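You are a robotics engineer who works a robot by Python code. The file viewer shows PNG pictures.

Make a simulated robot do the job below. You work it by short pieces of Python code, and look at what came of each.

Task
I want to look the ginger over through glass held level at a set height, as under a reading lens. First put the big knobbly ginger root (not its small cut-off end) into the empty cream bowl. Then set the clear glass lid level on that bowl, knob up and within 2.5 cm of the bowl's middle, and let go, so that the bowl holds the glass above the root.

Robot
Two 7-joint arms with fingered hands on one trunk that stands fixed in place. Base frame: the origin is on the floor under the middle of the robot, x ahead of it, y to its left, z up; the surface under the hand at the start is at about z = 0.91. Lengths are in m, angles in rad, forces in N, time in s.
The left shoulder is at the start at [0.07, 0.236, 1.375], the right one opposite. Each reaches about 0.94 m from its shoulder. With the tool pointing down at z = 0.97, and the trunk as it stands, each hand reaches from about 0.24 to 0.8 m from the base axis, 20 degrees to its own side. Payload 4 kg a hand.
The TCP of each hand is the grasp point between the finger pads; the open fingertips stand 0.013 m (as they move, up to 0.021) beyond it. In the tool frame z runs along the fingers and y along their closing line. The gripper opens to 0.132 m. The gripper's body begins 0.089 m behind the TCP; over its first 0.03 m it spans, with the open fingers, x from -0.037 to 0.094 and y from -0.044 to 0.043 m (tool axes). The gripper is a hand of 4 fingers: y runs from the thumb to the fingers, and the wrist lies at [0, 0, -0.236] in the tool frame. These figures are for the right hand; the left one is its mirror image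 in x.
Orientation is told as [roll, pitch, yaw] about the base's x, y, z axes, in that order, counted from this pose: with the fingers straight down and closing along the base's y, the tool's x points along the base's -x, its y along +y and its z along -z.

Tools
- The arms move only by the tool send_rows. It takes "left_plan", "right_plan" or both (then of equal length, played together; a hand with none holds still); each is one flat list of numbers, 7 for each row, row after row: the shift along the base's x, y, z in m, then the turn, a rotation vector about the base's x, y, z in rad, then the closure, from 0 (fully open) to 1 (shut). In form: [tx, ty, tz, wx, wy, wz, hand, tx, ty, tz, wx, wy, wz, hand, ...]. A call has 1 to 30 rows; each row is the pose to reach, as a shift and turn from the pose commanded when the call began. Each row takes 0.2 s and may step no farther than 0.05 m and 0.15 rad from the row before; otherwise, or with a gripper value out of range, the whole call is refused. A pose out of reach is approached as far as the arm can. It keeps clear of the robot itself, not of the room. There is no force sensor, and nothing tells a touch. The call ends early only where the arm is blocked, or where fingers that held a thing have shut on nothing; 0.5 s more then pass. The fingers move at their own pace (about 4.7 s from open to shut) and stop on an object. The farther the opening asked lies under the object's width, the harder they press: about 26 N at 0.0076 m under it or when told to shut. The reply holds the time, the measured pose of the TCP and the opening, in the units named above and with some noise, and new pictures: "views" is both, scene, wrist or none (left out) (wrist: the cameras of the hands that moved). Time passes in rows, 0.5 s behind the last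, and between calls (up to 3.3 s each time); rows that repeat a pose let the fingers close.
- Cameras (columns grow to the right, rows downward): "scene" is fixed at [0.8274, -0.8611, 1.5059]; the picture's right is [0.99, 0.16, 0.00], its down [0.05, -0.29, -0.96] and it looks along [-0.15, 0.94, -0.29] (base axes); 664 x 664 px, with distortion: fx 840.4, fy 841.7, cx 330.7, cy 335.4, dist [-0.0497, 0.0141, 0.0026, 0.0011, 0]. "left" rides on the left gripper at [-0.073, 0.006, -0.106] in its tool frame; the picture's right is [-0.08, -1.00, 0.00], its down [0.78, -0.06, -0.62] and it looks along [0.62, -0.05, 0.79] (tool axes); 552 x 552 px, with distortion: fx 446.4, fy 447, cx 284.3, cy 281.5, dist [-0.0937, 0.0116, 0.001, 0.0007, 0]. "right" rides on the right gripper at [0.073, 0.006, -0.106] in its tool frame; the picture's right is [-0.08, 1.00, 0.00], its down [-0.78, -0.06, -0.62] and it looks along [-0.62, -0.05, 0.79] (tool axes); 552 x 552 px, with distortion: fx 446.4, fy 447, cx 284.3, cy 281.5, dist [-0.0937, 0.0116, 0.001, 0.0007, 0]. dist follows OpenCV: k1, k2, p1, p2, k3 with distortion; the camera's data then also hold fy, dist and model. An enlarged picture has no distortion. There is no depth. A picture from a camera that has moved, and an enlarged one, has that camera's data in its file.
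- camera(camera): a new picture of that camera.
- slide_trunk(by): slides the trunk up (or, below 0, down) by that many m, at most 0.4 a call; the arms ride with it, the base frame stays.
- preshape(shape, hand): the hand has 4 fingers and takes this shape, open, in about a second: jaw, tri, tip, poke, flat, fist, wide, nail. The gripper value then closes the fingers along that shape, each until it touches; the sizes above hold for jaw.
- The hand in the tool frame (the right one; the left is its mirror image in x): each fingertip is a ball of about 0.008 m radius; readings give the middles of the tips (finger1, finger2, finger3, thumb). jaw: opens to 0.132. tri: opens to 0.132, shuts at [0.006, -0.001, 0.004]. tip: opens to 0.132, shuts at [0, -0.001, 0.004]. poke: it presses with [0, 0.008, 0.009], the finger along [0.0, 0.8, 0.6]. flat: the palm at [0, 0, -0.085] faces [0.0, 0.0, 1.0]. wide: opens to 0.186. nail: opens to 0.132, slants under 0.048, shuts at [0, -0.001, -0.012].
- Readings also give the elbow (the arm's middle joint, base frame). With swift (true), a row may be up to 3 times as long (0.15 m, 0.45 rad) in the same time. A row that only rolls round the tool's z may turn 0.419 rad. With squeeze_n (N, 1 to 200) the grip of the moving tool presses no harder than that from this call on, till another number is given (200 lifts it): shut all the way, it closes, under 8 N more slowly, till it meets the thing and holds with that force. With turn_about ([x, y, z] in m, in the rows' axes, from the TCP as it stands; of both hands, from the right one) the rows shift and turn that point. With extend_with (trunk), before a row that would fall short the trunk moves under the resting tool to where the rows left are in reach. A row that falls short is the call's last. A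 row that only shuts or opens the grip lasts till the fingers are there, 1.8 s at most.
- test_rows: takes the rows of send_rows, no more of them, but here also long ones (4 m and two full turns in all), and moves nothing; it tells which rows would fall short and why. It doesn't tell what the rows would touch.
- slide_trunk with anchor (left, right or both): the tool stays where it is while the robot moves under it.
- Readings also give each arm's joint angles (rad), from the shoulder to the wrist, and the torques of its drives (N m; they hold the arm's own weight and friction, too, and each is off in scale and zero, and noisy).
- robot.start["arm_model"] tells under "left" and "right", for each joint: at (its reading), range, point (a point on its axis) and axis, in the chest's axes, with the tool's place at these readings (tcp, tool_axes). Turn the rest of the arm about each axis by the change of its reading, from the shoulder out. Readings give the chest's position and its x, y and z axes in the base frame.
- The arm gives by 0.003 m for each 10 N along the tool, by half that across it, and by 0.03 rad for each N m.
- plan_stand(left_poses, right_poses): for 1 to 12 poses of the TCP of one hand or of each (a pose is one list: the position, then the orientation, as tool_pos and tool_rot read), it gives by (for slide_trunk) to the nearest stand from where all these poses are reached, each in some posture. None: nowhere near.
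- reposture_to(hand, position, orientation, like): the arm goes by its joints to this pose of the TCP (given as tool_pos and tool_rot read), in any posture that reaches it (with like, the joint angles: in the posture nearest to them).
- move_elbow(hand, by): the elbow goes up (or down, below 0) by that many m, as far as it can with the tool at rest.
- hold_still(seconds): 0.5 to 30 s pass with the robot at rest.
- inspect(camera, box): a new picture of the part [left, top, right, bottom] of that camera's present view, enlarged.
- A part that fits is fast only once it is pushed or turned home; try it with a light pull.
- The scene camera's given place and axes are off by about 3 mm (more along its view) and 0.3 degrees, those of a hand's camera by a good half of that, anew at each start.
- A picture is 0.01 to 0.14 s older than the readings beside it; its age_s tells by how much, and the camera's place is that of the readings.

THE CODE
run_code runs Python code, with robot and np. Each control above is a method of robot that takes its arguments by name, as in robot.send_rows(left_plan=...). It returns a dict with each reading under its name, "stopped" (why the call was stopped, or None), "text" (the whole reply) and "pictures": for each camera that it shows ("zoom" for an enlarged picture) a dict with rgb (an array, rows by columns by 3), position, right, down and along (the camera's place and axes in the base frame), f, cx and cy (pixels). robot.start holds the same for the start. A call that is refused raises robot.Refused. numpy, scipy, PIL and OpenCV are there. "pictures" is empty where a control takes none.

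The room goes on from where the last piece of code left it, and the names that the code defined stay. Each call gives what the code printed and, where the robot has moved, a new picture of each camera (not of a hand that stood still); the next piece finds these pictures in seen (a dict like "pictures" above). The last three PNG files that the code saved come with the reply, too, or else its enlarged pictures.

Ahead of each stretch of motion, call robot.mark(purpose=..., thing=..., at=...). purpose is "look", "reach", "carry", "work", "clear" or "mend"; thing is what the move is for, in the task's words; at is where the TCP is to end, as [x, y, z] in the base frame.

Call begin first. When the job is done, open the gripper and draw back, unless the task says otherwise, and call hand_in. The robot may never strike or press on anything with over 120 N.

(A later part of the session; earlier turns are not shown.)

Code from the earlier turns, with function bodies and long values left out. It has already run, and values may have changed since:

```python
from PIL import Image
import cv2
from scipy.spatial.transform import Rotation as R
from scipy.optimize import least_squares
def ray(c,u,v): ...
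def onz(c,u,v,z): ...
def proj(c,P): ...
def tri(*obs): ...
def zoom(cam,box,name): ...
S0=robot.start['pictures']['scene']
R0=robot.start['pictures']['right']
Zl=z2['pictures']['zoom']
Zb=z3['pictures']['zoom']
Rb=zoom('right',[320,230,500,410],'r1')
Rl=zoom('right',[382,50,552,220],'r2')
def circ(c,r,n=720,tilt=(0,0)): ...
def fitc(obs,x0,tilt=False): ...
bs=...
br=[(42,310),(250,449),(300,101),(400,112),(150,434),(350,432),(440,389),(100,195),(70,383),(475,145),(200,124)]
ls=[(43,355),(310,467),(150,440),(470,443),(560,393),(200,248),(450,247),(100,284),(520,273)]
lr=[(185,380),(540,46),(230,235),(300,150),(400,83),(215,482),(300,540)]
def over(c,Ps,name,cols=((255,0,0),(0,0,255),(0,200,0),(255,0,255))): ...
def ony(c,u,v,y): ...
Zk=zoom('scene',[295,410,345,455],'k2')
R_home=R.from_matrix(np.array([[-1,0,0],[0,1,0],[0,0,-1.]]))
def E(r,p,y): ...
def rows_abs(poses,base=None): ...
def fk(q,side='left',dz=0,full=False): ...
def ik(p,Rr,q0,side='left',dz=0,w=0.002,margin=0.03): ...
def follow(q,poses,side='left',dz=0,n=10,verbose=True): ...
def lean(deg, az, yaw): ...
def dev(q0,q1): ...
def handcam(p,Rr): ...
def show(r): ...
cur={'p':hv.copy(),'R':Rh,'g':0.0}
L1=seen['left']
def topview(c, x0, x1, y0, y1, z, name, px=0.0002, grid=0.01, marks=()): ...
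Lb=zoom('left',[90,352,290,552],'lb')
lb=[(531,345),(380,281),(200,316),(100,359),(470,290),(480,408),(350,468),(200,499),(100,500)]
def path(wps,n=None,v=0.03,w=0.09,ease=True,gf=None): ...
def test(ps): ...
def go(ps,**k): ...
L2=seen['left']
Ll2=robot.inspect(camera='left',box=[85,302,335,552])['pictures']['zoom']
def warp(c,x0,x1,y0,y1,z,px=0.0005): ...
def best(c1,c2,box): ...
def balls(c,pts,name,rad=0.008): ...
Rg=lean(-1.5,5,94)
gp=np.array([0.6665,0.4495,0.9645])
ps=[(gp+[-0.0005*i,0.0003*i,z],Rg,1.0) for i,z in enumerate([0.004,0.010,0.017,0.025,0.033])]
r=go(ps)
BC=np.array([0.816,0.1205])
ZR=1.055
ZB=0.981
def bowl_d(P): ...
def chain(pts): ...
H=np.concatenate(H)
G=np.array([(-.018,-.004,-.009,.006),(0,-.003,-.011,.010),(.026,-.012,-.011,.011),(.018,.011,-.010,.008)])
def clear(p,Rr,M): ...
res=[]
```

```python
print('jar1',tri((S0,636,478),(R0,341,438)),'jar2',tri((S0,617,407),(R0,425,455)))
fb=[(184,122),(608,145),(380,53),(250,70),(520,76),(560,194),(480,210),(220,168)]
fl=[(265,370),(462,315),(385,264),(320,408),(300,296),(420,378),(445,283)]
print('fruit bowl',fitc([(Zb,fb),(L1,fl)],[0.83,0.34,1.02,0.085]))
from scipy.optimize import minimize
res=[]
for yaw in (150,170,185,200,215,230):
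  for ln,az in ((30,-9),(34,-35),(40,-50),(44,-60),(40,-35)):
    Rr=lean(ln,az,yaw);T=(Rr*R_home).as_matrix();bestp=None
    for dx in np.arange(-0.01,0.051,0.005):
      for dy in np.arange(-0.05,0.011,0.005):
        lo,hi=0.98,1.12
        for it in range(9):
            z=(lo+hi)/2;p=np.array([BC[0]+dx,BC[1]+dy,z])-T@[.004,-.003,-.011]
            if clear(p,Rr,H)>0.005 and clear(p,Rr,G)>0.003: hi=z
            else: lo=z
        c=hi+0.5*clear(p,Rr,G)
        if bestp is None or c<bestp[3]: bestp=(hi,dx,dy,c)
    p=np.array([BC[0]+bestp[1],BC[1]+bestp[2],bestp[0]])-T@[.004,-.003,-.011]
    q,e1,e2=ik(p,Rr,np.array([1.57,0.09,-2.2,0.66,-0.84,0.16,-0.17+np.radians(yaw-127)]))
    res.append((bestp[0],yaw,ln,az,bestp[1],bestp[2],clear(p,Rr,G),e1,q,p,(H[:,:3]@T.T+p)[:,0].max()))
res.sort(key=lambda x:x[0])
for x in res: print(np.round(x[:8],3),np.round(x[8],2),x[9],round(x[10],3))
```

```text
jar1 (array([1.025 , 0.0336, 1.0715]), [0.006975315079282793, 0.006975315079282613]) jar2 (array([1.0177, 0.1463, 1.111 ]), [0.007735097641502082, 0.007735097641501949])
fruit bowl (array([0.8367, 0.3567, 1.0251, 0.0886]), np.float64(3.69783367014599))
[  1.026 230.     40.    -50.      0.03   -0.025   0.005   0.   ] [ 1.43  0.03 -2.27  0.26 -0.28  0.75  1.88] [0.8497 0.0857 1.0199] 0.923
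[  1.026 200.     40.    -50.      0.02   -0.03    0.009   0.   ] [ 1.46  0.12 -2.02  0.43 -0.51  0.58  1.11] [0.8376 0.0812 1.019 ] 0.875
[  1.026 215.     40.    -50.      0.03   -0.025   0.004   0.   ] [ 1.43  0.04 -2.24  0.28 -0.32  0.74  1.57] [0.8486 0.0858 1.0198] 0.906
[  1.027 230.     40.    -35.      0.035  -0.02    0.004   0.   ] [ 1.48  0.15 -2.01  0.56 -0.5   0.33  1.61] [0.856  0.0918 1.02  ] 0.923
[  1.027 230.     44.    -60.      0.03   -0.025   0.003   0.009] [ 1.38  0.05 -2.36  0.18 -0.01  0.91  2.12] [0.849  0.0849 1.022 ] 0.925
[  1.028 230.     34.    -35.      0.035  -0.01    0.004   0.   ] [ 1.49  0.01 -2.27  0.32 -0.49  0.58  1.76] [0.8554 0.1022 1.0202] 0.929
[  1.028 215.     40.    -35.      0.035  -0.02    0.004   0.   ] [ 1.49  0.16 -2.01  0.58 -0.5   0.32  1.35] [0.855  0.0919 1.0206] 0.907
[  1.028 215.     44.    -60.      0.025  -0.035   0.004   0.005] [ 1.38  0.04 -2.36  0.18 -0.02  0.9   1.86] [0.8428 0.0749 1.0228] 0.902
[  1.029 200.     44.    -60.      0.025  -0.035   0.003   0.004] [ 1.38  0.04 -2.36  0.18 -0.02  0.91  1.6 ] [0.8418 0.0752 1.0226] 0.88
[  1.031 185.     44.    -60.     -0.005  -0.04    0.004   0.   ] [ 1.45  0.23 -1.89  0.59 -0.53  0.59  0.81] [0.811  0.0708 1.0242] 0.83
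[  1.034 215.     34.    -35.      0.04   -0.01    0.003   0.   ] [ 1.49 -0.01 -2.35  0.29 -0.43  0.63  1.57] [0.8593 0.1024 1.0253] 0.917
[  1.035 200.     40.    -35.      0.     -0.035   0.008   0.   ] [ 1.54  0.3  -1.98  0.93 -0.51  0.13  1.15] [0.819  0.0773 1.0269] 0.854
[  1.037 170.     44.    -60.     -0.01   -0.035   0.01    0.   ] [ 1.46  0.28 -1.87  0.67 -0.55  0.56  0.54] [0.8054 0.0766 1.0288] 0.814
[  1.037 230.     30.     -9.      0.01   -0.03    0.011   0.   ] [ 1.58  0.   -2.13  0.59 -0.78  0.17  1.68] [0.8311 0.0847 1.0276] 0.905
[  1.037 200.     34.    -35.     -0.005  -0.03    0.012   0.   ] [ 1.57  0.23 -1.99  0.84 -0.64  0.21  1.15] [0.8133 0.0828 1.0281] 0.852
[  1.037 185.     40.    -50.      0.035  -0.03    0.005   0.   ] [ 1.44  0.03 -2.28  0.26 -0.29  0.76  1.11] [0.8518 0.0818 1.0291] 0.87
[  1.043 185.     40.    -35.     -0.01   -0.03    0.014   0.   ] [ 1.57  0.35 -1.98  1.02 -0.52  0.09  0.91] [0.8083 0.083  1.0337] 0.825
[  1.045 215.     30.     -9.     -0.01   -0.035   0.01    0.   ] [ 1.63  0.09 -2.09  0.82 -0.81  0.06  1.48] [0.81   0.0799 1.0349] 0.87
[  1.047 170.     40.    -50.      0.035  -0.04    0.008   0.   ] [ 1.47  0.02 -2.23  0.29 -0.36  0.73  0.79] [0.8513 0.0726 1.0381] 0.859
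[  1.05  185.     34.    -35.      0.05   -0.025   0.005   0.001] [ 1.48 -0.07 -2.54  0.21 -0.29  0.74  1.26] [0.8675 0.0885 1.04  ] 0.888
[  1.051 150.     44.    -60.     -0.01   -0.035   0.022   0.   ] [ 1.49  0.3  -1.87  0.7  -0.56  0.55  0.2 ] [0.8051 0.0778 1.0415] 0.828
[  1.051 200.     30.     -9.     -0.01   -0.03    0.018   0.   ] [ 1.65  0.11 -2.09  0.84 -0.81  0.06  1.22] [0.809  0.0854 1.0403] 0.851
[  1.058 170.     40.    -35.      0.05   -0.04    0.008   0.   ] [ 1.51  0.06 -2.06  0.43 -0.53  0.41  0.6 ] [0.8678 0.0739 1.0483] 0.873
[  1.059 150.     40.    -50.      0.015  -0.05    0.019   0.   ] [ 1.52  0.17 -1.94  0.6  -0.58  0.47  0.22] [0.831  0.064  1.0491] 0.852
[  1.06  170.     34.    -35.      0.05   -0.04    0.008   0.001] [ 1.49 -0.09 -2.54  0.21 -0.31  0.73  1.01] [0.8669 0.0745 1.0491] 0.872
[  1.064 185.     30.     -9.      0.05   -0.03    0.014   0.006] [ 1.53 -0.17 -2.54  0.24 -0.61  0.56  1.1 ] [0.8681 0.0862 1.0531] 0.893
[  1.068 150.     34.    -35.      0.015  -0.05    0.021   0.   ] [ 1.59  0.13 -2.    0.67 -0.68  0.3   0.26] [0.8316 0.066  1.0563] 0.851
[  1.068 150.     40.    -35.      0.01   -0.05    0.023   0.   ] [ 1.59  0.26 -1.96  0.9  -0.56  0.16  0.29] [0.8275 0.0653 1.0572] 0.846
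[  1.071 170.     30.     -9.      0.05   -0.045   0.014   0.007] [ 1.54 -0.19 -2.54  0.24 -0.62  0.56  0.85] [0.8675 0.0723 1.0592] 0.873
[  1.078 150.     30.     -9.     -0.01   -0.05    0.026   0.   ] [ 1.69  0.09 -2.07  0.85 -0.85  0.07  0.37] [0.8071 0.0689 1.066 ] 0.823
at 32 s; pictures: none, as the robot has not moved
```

```python
Rp=lean(40,-40,212);Tp=(Rp*R_home).as_matrix()
pp=np.array([BC[0]+0.028,BC[1]-0.022,1.028])-Tp@[.004,-.003,-.011]
print(pp,clear(pp,Rp,H),clear(pp,Rp,G))
pa=pp+[-0.012,0.010,0.06]
ps=path([([0.665,0.43,1.075],lean(7,-10,108),1.0),([0.74,0.27,1.125],lean(24,-28,160),1.0),(pa,Rp,1.0)],n=24)
def cyl_d(P,c,rad,z):
    a=np.linalg.norm(P[:,:2]-c,axis=1)-rad;b=P[:,2]-z
    return np.where((a>0)&(b>0),np.hypot(a,b),np.maximum(a,b))
def report(ps,M):
    out=[]
    for p,Rr,g in ps:
        P=M[:,:3]@(Rr*R_home).as_matrix().T+p
        out.append([(bowl_d(P)-M[:,3]).min(),(cyl_d(P,[0.837,0.357],0.095,1.035)-M[:,3]).min(),(cyl_d(P,[0.633,0.235],0.025,1.035)-M[:,3]).min()])
    rw=np.array(rows_abs(ps)).reshape(-1,7);d=np.diff(np.r_[np.zeros((1,7)),rw],axis=0)
    print('clear',np.round(np.array(out).T,3),'step',np.linalg.norm(d[:,:3],axis=1).max(),np.linalg.norm(d[:,3:6],axis=1).max());return np.array(out)
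c=report(ps,np.r_[H,G])
ok=test(ps+[(pp,Rp,1.0)])
if ok and c.min()>0.012:
    robot.mark(purpose='carry',thing='big knobbly ginger root',at=pp.tolist())
    r=go(ps)
    Sf=zoom('scene',[340,320,560,540],'sf')
```

```text
[0.8473 0.0895 1.0206] 0.004313411801844027 0.008256397505646551
clear [[0.031 0.046 0.063 0.079 0.088 0.096 0.103 0.111 0.118 0.116 0.094 0.079
  0.074 0.063 0.062 0.061 0.052 0.038 0.028 0.026 0.026 0.026 0.029 0.032]
 [0.041 0.049 0.057 0.067 0.074 0.078 0.081 0.083 0.085 0.087 0.088 0.089
  0.087 0.084 0.079 0.075 0.073 0.073 0.077 0.08  0.084 0.088 0.094 0.099]
 [0.146 0.146 0.138 0.128 0.116 0.102 0.086 0.073 0.069 0.066 0.066 0.073
  0.086 0.105 0.115 0.121 0.121 0.122 0.125 0.126 0.129 0.133 0.137 0.141]] step 0.026801369147631295 0.1268048284650683
every row is in reach
left fingertips at the last pose, as now bent (base frame): [[0.859, 0.017, 1.067], [0.847, 0.083, 1.039], [0.896, 0.042, 1.077], [0.833, 0.11, 1.018]]
stopped None t 37.2 pos [0.8331, 0.0992, 1.0813] rot [  38.5   11.5 -144.1] w 0.0181
 q [1.415, 0.328, -1.353, 0.782, -0.909, -0.009, 0.913] tq [25.69, 0.76, 7.1, 2.08, 1.34, 0.23, 0.05] elbow [0.4076, 0.3185, 1.3293] chest [0.0058, -0.0, 1.3745]
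 tips [[-0.023, 0.0829, 0.0008], [0.0002, 0.0151, -0.011], [0.023, 0.0844, 0.0013], [-0.0009, -0.0218, -0.0126]]
at 37 s; pictures: scene, left, sf.png
```

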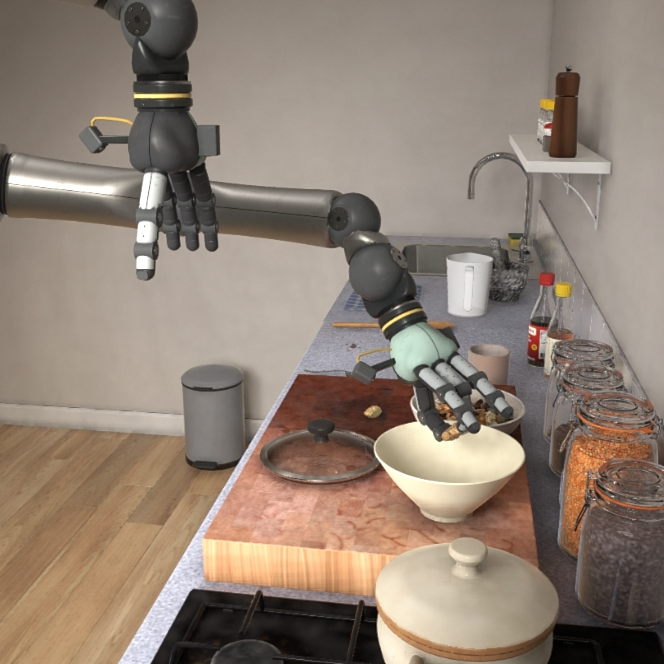

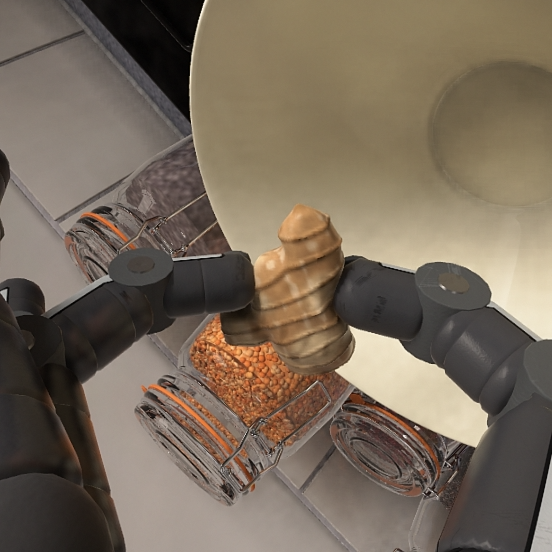

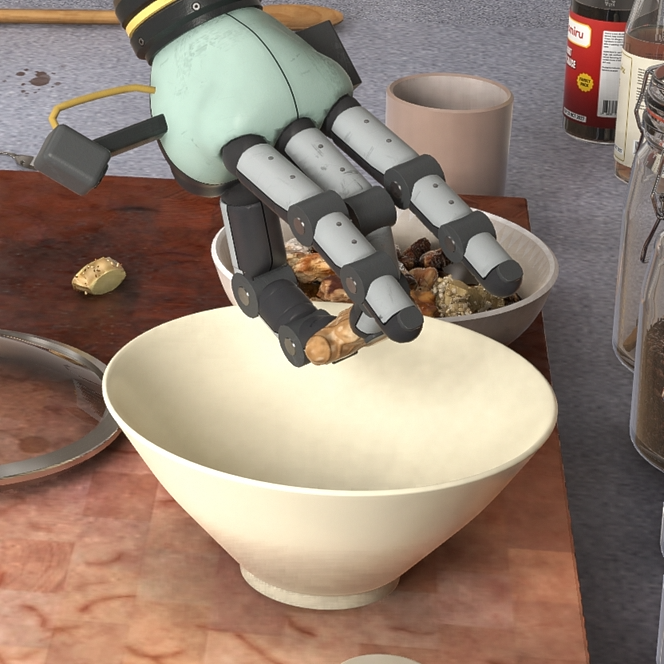

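```python
L9=seen['left'];r9=r
def edgepts(c,cen,rad,angs,span=14,thr=25):
    g=cv2.GaussianBlur(c['rgb'].astype(np.float32),(0,0),0.8);out=[]
    for a in np.radians(angs):
        e=np.array([np.cos(a),np.sin(a),0]);q=proj(c,np.array(cen)+rad*e)[0]
        t=proj(c,np.array(cen)+rad*np.array([np.cos(a+.01),np.sin(a+.01),0]))[0]-q;t/=np.linalg.norm(t);n=np.array([t[1],-t[0]])
        if n@(proj(c,np.array(cen)+rad*1.01*e)[0]-q)<0:n=-n
        if not(span<q[0]<g.shape[1]-span and span<q[1]<g.shape[0]-span):continue
        s=np.arange(-span,span,0.25);pts=(q+s[:,None]*n).astype(np.float32)
        v=cv2.remap(g,pts[:,:1],pts[:,1:],cv2.INTER_LINEAR)[:,0,1]
        d=v[:-8]-v[8:];i=d.argmax()
        if d[i]>thr: out.append(pts[i+4])
    return out
over(L9,[circ([*BC,ZR],0.094,180),circ([*BC,0.980],0.0305,60)],'o1')
l9=[(204,2),(193,50),(189,97),(193,145),(205,192),(228,243),(345,381),(400,417),(440,435),(470,445)]
l9b=[(429,135),(440,95),(470,68),(505,61),(545,70),(440,172),(470,198),(515,207)]
print(fitc([(L9,l9),(Lb,lb)],[0.815,0.119,1.056,0.094]))
print(fitc([(L9,l9),(Lb,lb),(Rb,br)],[0.815,0.119,1.056,0.094]))
print(fitc([(L9,l9),(Lb,lb),(Zb,bs)],[0.815,0.119,1.056,0.094]))
def circ_on(c,pts,z):
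    P=np.array([onz(c,u,v,z)[:2] for u,v in pts]);A=np.c_[2*P,np.ones(len(P))];s=np.linalg.lstsq(A,(P**2).sum(1),rcond=None)[0];rr=np.sqrt(s[2]+s[0]**2+s[1]**2);return z,s[:2],round(rr,4),round(np.std(np.linalg.norm(P-s[:2],axis=1)),5)
for z in (1.05,1.053,1.056): print(circ_on(L9,l9,z))
for z in (0.976,0.98,0.984): print(circ_on(L9,l9b,z))
```

```text
(array([0.8173, 0.122 , 1.0563, 0.0932]), np.float64(0.35557427896854993))
(array([0.8159, 0.1194, 1.0553, 0.094 ]), np.float64(1.4244064436362252))
(array([0.8167, 0.1229, 1.0568, 0.0939]), np.float64(0.7572736584248329))
(1.05, array([0.8246, 0.1237]), np.float64(0.0989), np.float64(0.00071))
(1.053, array([0.8217, 0.1229]), np.float64(0.096), np.float64(0.00069))
(1.056, array([0.8187, 0.1221]), np.float64(0.0931), np.float64(0.00067))
(0.976, array([0.8202, 0.1214]), np.float64(0.0309), np.float64(0.00038))
(0.98, array([0.818 , 0.1208]), np.float64(0.0302), np.float64(0.00037))
(0.984, array([0.8158, 0.1202]), np.float64(0.0295), np.float64(0.00036))
at 37 s; pictures: o1.png
```

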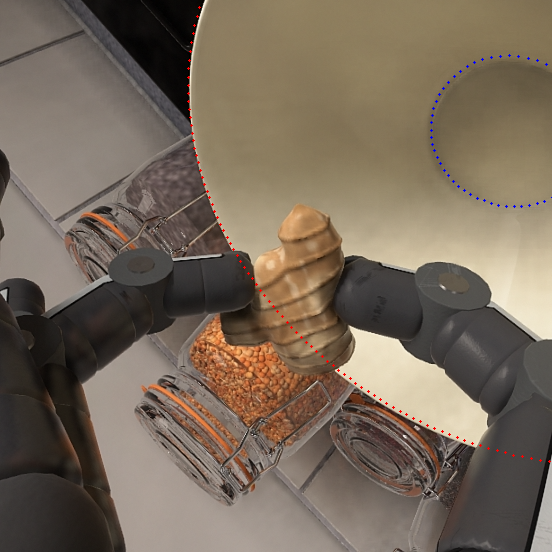

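```python
pp2=pp+[0.003,0.001,-0.001]
robot.mark(purpose='carry',thing='big knobbly ginger root',at=pp2.tolist())
ps=path([(pp2,Rp,1.0)],n=7)+[(pp2,Rp,0.71)]
r=go(ps)
Sf=zoom('scene',[340,340,560,540],'sf')
```

```text
stopped None t 41.0 pos [0.849, 0.0908, 1.0213] rot [  38.5   11.6 -144. ] w 0.0374
 q [1.37, 0.157, -1.422, 0.445, -0.808, 0.122, 0.794] tq [26.37, -0.49, 4.59, 1.13, 1.27, 0.4, 0.02] elbow [0.4102, 0.2571, 1.3097] chest [0.0058, 0.0001, 1.3745]
 tips [[-0.0234, 0.1027, -0.0117], [-0.0001, 0.0268, -0.0097], [0.0228, 0.1022, -0.0121], [-0.0001, -0.0284, -0.0124]]
at 41 s; pictures: scene, left, sf.png
```

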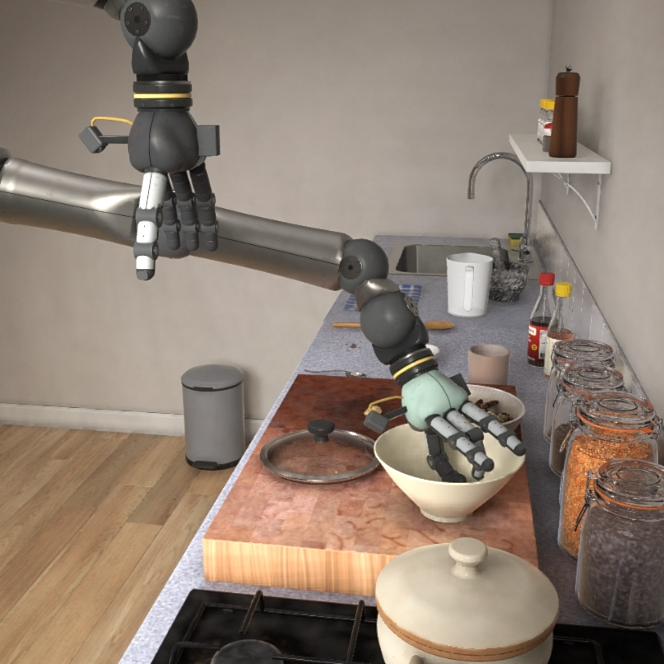

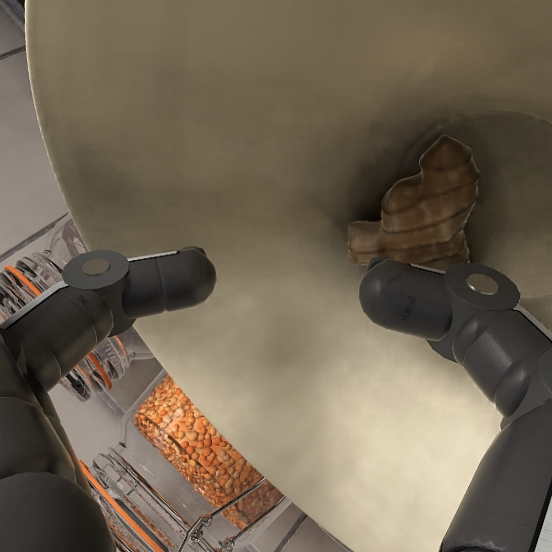

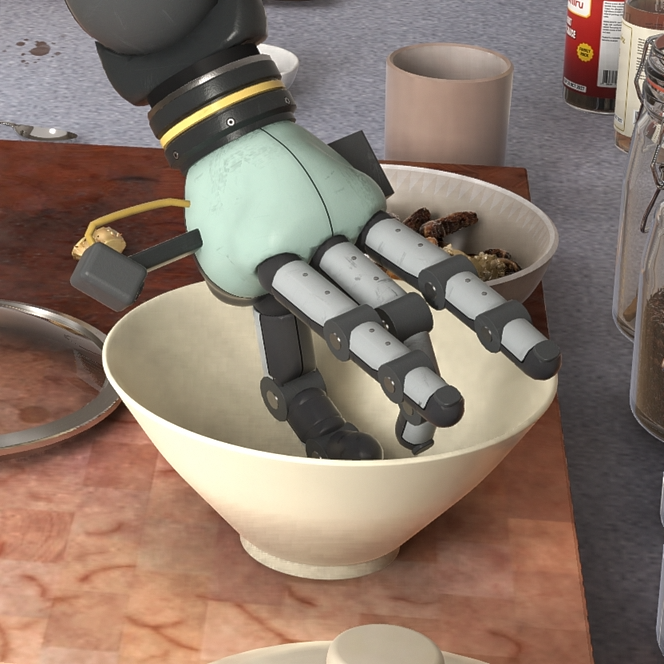

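```python
L10=seen['left']
Image.fromarray(Ll2['rgb']).save('ll2.png')
l1=[(70,223),(110,233),(150,253),(175,281),(185,312),(177,342),(150,368),(110,383),(80,388)]
l2=[(112,388),(170,381),(230,387),(280,406),(315,436),(330,468),(321,496),(290,517),(250,526)]
print(fitc([(L1,l1),(L2,l2)],[0.632,0.235,0.985,0.088]))
print(fitc([(L1,l1),(L2,l2),(Rl,lr)],[0.632,0.235,0.985,0.088]))
print('knob',tri((L2,186,535),(Zl,314.5,228)))
for ln in (22,25,28):
    Rk=lean(ln,-9,171);Tk=(Rk*R_home).as_matrix();off=Tk@[0,-0.001,-0.0115]
    K=np.array([0.633,0.237,1.021]);B=np.array([0.817,0.122,1.088])
    print(ln);test([(pa,Rp,.7),(K-off+[0,0,.09],Rk,.7),(K-off,Rk,.7),(K-off+[0,0,.11],Rk,.7),(B-off+[0,0,.04],Rk,.7),(B-off-[0,0,.005],Rk,.7)])
```

```text
(array([0.6318, 0.2371, 0.9804, 0.0926]), np.float64(1.258120252845007))
(array([0.6337, 0.2391, 0.9807, 0.0905]), np.float64(1.3200052807354687))
knob (array([0.6331, 0.2419, 1.0248]), [0.0008509682194709347, 0.0008509682194710808])
22
every row is in reach
left fingertips at the last pose, as now bent (base frame): [[0.779, 0.022, 1.076], [0.813, 0.094, 1.082], [0.821, 0.016, 1.093], [0.821, 0.149, 1.084]]
25
every row is in reach
left fingertips at the last pose, as now bent (base frame): [[0.779, 0.022, 1.074], [0.813, 0.094, 1.082], [0.821, 0.016, 1.094], [0.821, 0.149, 1.084]]
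28
every row is in reach
left fingertips at the last pose, as now bent (base frame): [[0.78, 0.022, 1.073], [0.813, 0.094, 1.082], [0.82, 0.016, 1.095], [0.821, 0.149, 1.084]]
at 41 s; pictures: scene, ll2.png
```

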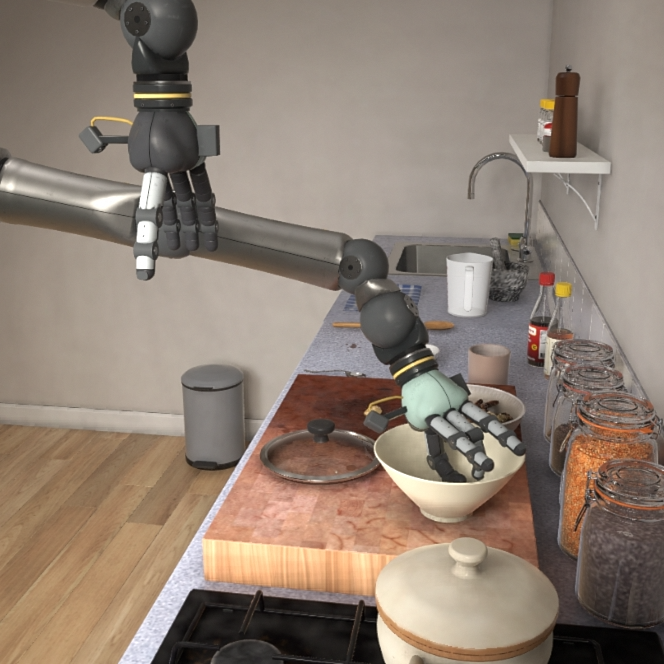

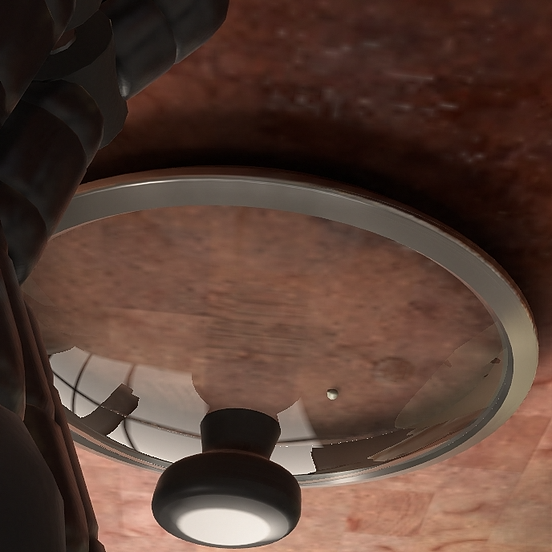

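```python
Rk=lean(23,-9,171);Tk=(Rk*R_home).as_matrix();off=Tk@[0,-0.001,-0.0115]
K=np.array([0.633,0.240,1.022])
hk=K-off+[0,0,0.045]
ps=path([(pp2+[-0.018,0.014,0.075],lean(38,-38,209),0.70),([0.73,0.175,1.125],lean(29,-22,187),0.64),(hk,Rk,0.62)],n=18)
c=report(ps,H)
if test(ps) and c[2:].min()>0.008:
    robot.mark(purpose='reach',thing='clear glass lid',at=(K-off).tolist())
    r=go(ps)
    Sf=zoom('scene',[250,350,400,500],'sf')
    Lk=zoom('left',[150,80,430,360],'lk')
```

```text
clear [[0.01  0.019 0.028 0.036 0.039 0.041 0.042 0.041 0.047 0.059 0.07  0.067
  0.066 0.058 0.054 0.056 0.063 0.068]
 [0.097 0.095 0.096 0.099 0.101 0.102 0.103 0.104 0.104 0.106 0.109 0.109
  0.108 0.105 0.104 0.104 0.105 0.107]
 [0.127 0.133 0.141 0.145 0.142 0.136 0.129 0.121 0.115 0.106 0.098 0.089
  0.077 0.064 0.051 0.04  0.03  0.023]] step 0.02452741284208757 0.09672621731465424
every row is in reach
left fingertips at the last pose, as now bent (base frame): [[0.595, 0.14, 1.059], [0.629, 0.212, 1.066], [0.637, 0.134, 1.077], [0.637, 0.267, 1.068]]
stopped None t 45.7 pos [0.6364, 0.2369, 1.0579] rot [  0.1  22.9 170.9] w 0.0503
 q [1.534, 0.829, -1.583, 1.721, -1.225, -0.293, 0.681] tq [19.21, 0.21, 9.54, -0.21, 0.67, -0.14, 0.06] elbow [0.3291, 0.4709, 1.3643] chest [0.0052, 0.0019, 1.3725]
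 tips [[-0.0234, 0.1027, -0.0117], [0.0009, 0.033, -0.0081], [0.0228, 0.1022, -0.0121], [0.0001, -0.0335, -0.0109]]
at 46 s; pictures: scene, left, sf.png, lk.png
```

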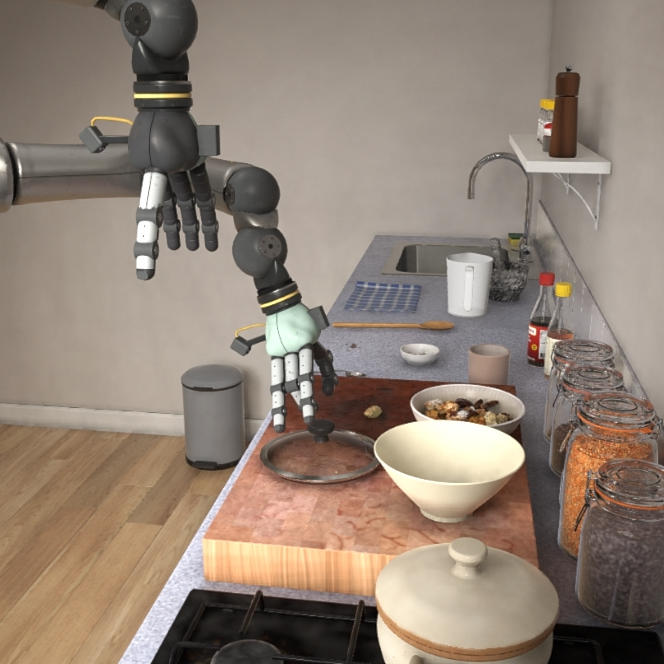

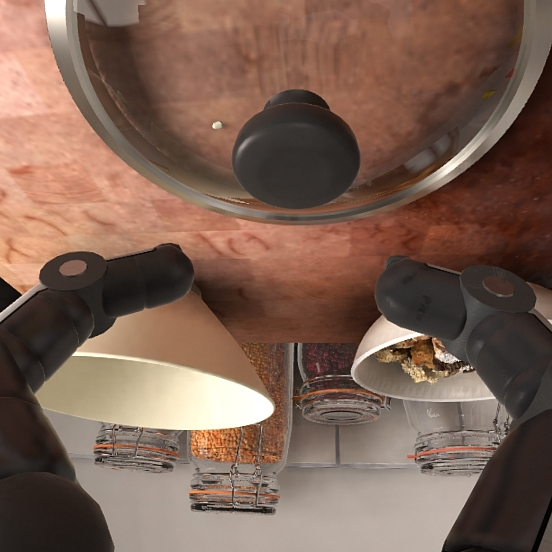

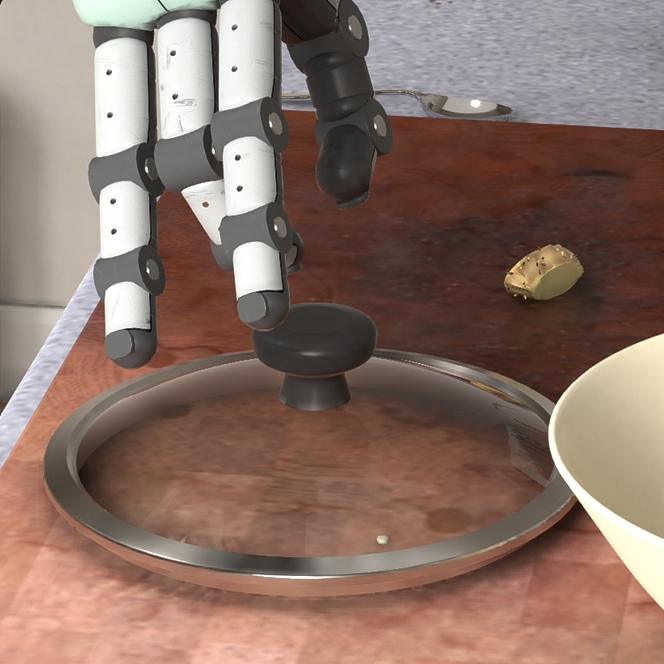

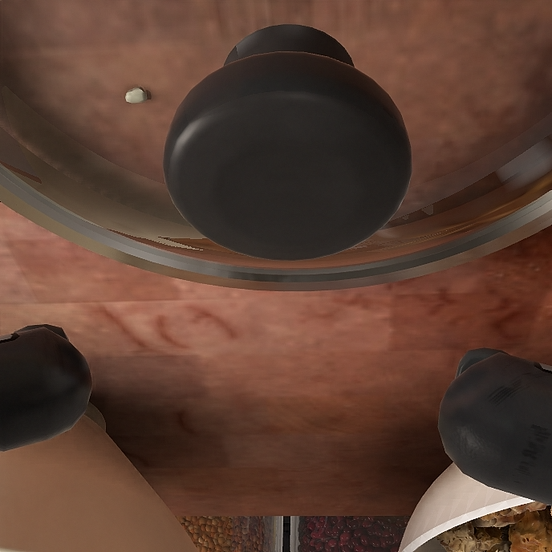

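```python
L11=seen['left'];r11=r
print('knob L+S',tri((Lk,287.5,156),(Zk,345,256)))
print('knob L+L',tri((Lk,287.5,156),(Ll2,227,500)))
kk=tri((Lk,287.5,156),(Zk,345,256))[0]
a=np.arccos(ray(Lk,164,160)[1]@ray(Lk,411,160)[1]);print('dia',2*np.sin(a/2)*np.linalg.norm(kk-Lk['position']))
Tm=(R.from_euler('xyz',r['left_tool_rot'])*R_home).as_matrix();pm=np.array(r['left_tool_pos'])
tp=[pm+Tm@np.array(t) for t in r['left_fingertips']];print(tp)
print('thumb seen',tri((Sf,342,177),(L11,412,298)))
balls(L11,tp,'o1');balls(Sf,tp,'o2')
l11=[(45,3),(52,55),(75,108),(110,153),(160,191),(220,215),(300,224),(370,216),(440,189),(500,139),(535,88)]
print(fitc([(L1,l1),(L2,l2),(L11,l11)],[0.632,0.235,0.985,0.088]))
print(fitc([(Zl,ls),(L11,l11)],[0.632,0.235,0.985,0.088]))
for z in (0.978,0.981,0.984,0.987): print(circ_on(L11,l11,z))
print('crumb',tri((L11,217,125),(L2,233,487)),tri((L11,217,125),(Zl,383,429)))
```

```text
knob L+S (array([0.6322, 0.2401, 1.0251]), [0.00046526377801349276, 0.0004652637780136299])
knob L+L (array([0.6334, 0.2399, 1.0231]), [0.00016584989910232084, 0.00016584989910237578])
dia 0.04019603274111218
[array([0.5942, 0.1397, 1.0598]), array([0.6288, 0.2047, 1.0658]), array([0.6362, 0.1334, 1.0781]), array([0.6377, 0.2707, 1.0679])]
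thumb seen (array([0.637 , 0.2712, 1.0718]), [0.0012594859640352564, 0.0012594859640349327])
(array([0.6327, 0.2397, 0.9821, 0.0914]), np.float64(1.4336380950918217))
(array([0.6332, 0.2388, 0.9861, 0.0884]), np.float64(0.6955771150205639))
(0.978, array([0.6397, 0.2379]), np.float64(0.0934), np.float64(0.00095))
(0.981, array([0.6375, 0.2382]), np.float64(0.0916), np.float64(0.00094))
(0.984, array([0.6353, 0.2384]), np.float64(0.0897), np.float64(0.00092))
(0.987, array([0.6331, 0.2386]), np.float64(0.0878), np.float64(0.0009))
crumb (array([0.6624, 0.2017, 0.972 ]), [0.0008057094073855252, 0.0008057094073858726]) (array([0.6612, 0.2021, 0.9745]), [1.2746252101484089e-05, 1.2746252101245093e-05])
at 46 s; pictures: o1.png, o2.png
```

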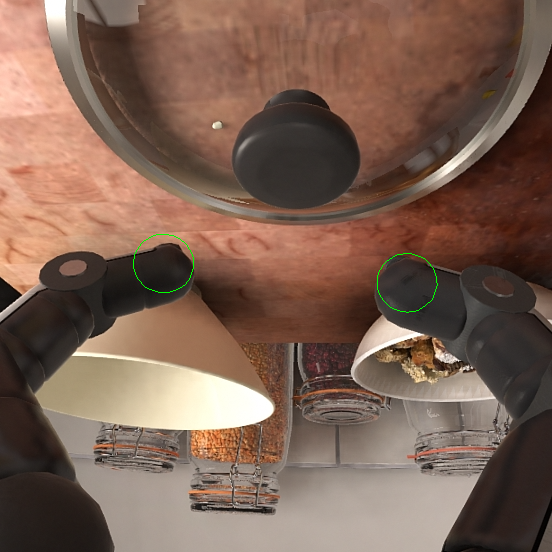

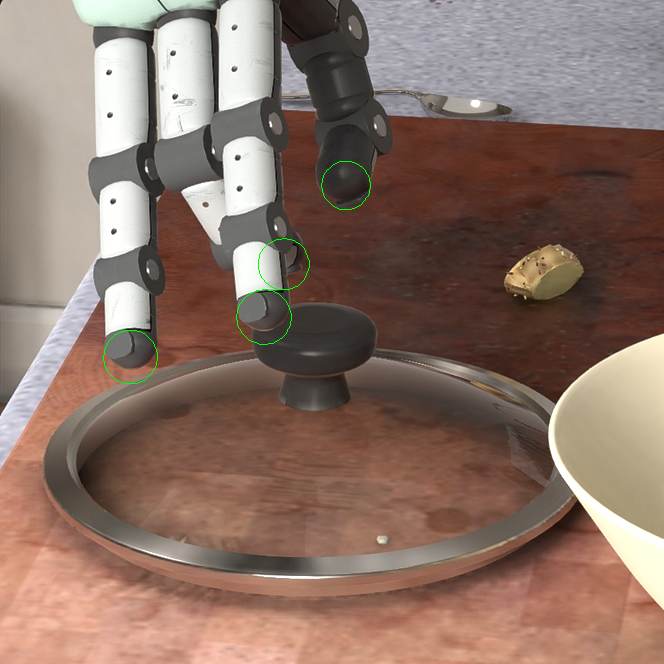

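```python
Rk2=R.from_rotvec(np.radians(-1.8)*np.array([np.cos(np.radians(-9)),np.sin(np.radians(-9)),0]))*Rk
gk=cur['p']+[0.0005,0.0012,-0.0485]
robot.mark(purpose='reach',thing='clear glass lid',at=gk.tolist())
r=go(path([(gk+[0,0,0.025],Rk2,0.62),(gk,Rk2,0.62)],n=7))
Sf=zoom('scene',[270,380,370,480],'sf')
Lk2=zoom('left',[130,140,450,460],'lk')
```

```text
stopped None t 47.3 pos [0.6382, 0.2381, 1.0085] rot [  2.3  22.8 171.7] w 0.0503
 q [1.438, 0.834, -1.599, 1.674, -1.105, -0.318, 0.609] tq [19.32, 1.44, 9.48, 0.84, 0.76, -0.24, 0.01] elbow [0.3253, 0.4713, 1.34] chest [0.0051, 0.002, 1.3725]
 tips [[-0.0234, 0.1027, -0.0117], [0.0009, 0.033, -0.0081], [0.0228, 0.1022, -0.0121], [0.0001, -0.0335, -0.0109]]
at 47 s; pictures: scene, left, sf.png, lk.png
```

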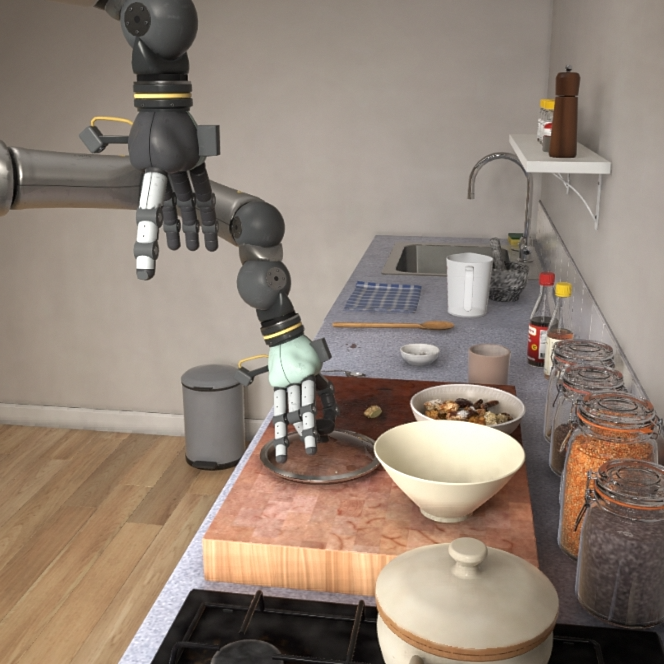

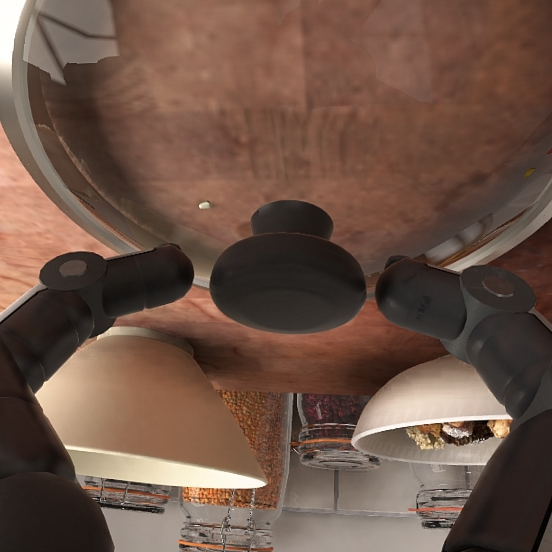

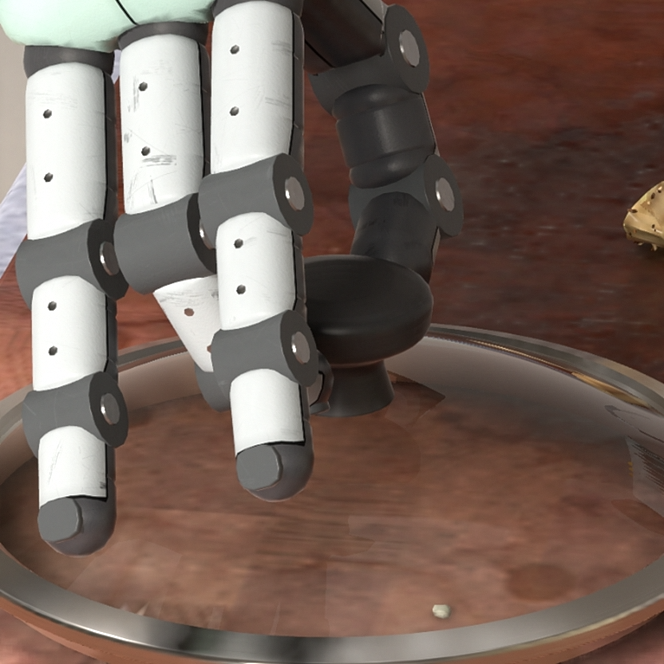

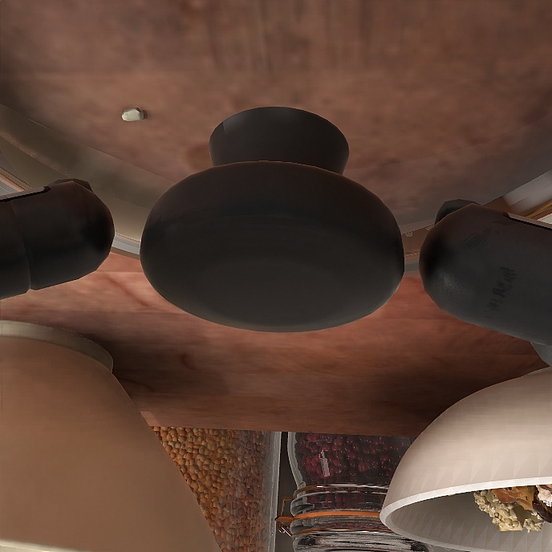

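```python
L12=seen['left'];r12=r
gk=cur['p']+[-0.0005,0.0005,-0.0015]
r=go([(gk,Rk2,0.66),(gk,Rk2,0.78),(gk,Rk2,0.78)],squeeze_n=16)
Sf=zoom('scene',[250,360,400,510],'sf')
Lk3=zoom('left',[130,140,450,460],'lk')
```

```text
stopped None t 49.2 pos [0.6381, 0.2384, 1.0064] rot [  2.3  22.8 171.7] w 0.0336
 q [1.435, 0.838, -1.6, 1.679, -1.101, -0.321, 0.607] tq [19.9, 1.2, 10.26, 0.69, 0.92, -0.12, 0.09] elbow [0.3236, 0.4733, 1.3368] chest [0.0054, 0.0021, 1.3725]
 tips [[-0.0235, 0.0847, 0.0007], [0.0001, 0.0246, -0.011], [0.0223, 0.0866, -0.0001], [0.0005, -0.026, -0.0124]]
at 49 s; pictures: scene, left, sf.png, lk.png
```

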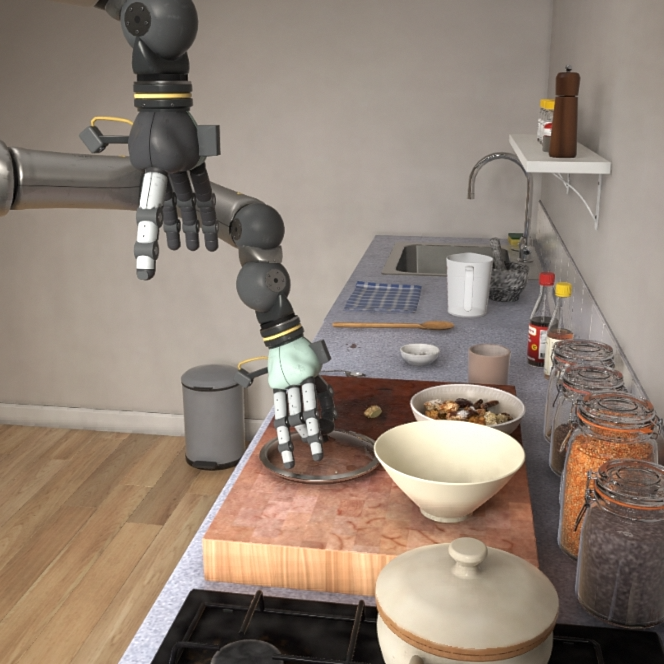

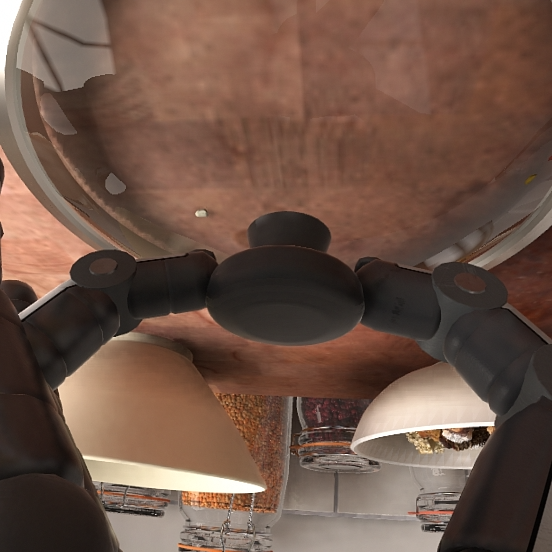

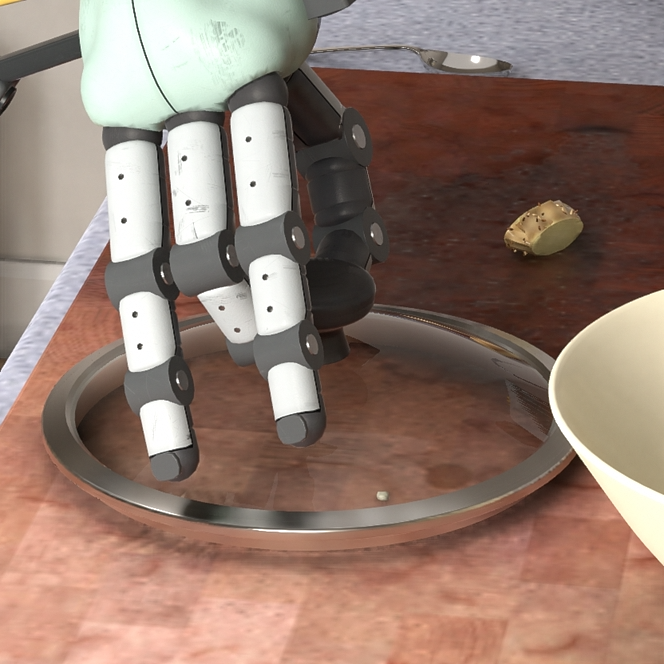

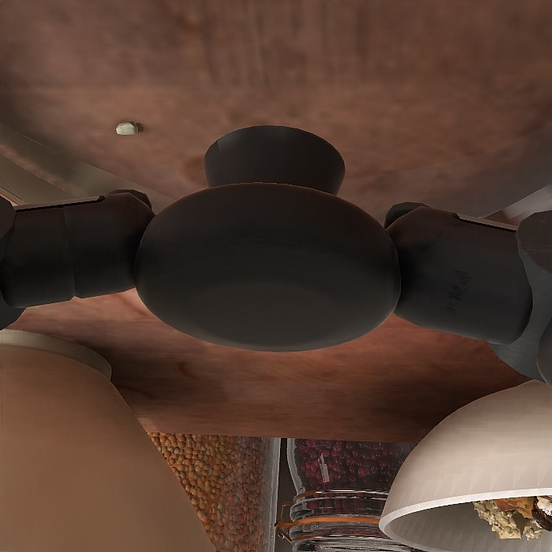

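```python
L13=seen['left'];r13=r
robot.mark(purpose='carry',thing='clear glass lid',at=[0.822,0.121,1.073])
r=go(path([(gk+[0,0,0.04],Rk2,0.78)],n=6))
Sf=zoom('scene',[245,345,395,495],'sf')
Lk4=zoom('left',[130,140,450,460],'lk')
```

```text
stopped None t 50.8 pos [0.6368, 0.2392, 1.0483] rot [  2.3  22.9 171.7] w 0.0334
 q [1.497, 0.846, -1.574, 1.709, -1.18, -0.284, 0.649] tq [20.81, 0.23, 10.67, -0.13, 0.91, -0.21, 0.11] elbow [0.3252, 0.475, 1.359] chest [0.0046, 0.0024, 1.3759]
 tips [[-0.0237, 0.078, 0.0033], [0.0001, 0.0246, -0.011], [0.022, 0.0796, 0.0032], [0.0005, -0.026, -0.0124]]
at 51 s; pictures: scene, left, sf.png, lk.png
```

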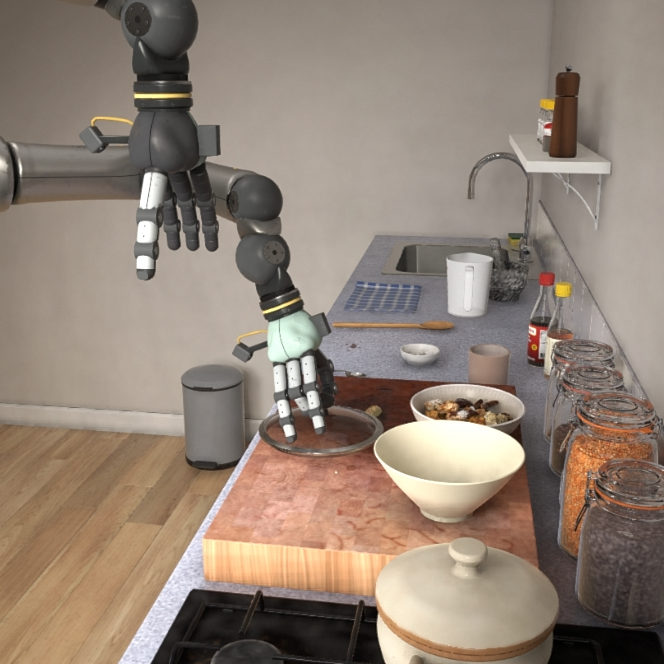

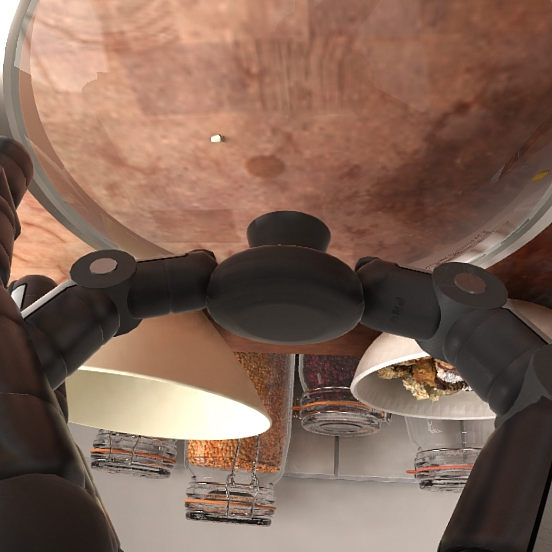

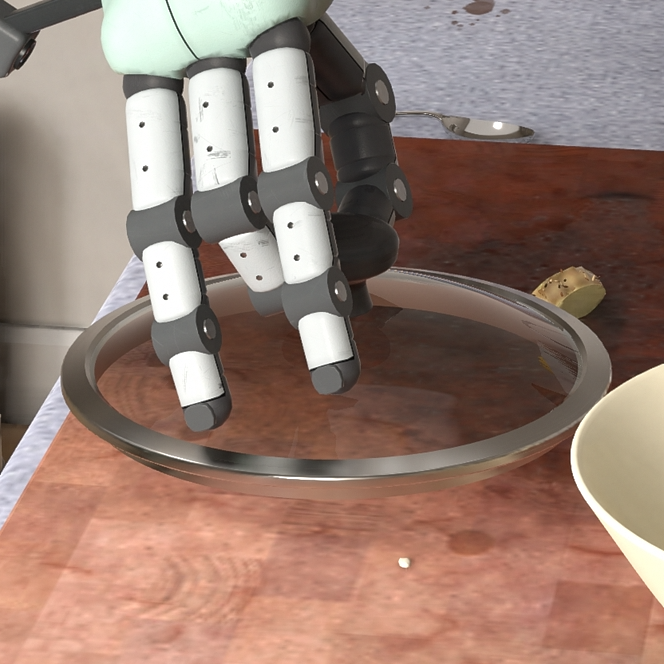

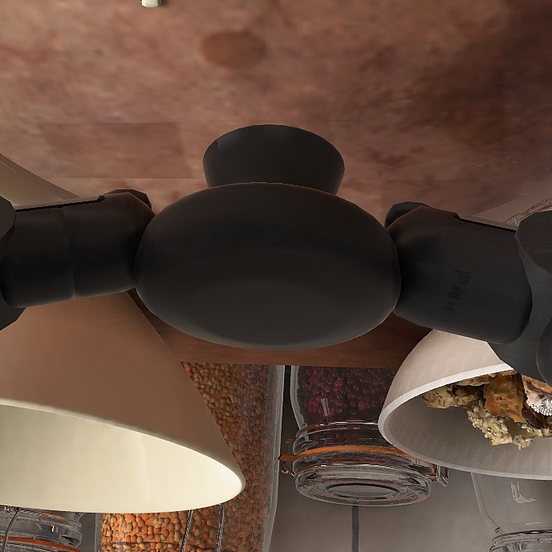

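```python
L14=seen['left'];r14=r;S14=Sf
def fitlid(obs,x0,rad):
    def res(x):
        out=[];P=circ(x[:3],rad,1440,x[3:5])
        for c,pts in obs:
            q=proj(c,P); sc=np.linalg.norm(np.array(x0[:3])-c['position'])/c['f']
            for p in pts:
                i=np.argmin(np.linalg.norm(q-p,axis=1));t=q[(i+1)%len(q)]-q[i-1];t/=np.linalg.norm(t);d=np.array(p)-q[i]
                out.append((d[0]*t[1]-d[1]*t[0])*sc*1000)
        return np.array(out)
    s=least_squares(res,x0,x_scale=0.01);print(s.x[:3],'tilt deg about x,y',np.degrees(s.x[3:]).round(1),'rms',np.sqrt(np.mean(s.fun**2)).round(2));return s.x
s14=[(61,372),(612,372),(340,479),(200,462),(120,433),(480,459),(560,428),(450,274),(540,301),(100,319),(590,335)]
l14=[(12,3),(3,50),(4,100),(13,138),(50,205),(90,243),(550,227),(510,255)]
x14=fitlid([(S14,s14),(L14,l14)],[0.633,0.24,1.026,0,0],0.0885)
x0=fitlid([(Zl,ls),(L11,l11)],[0.633,0.24,0.986,0,0],0.0885)
over(S14,[circ(x14[:3],0.0885,120,x14[3:]),circ(x14[:3],0.0885,120)],'o1')
over(L14,[circ(x14[:3],0.0885,180,x14[3:]),circ(x14[:3],0.0885,180)],'o2')
over(L12,[circ(x0[:3],0.0885,180,x0[3:])],'o3')
```

```text
[0.6329 0.245  1.0224] tilt deg about x,y [-1.2 -0.3] rms 1.45
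[0.633  0.2389 0.9858] tilt deg about x,y [-0.1 -0.6] rms 0.61
at 51 s; pictures: o1.png, o2.png, o3.png
```

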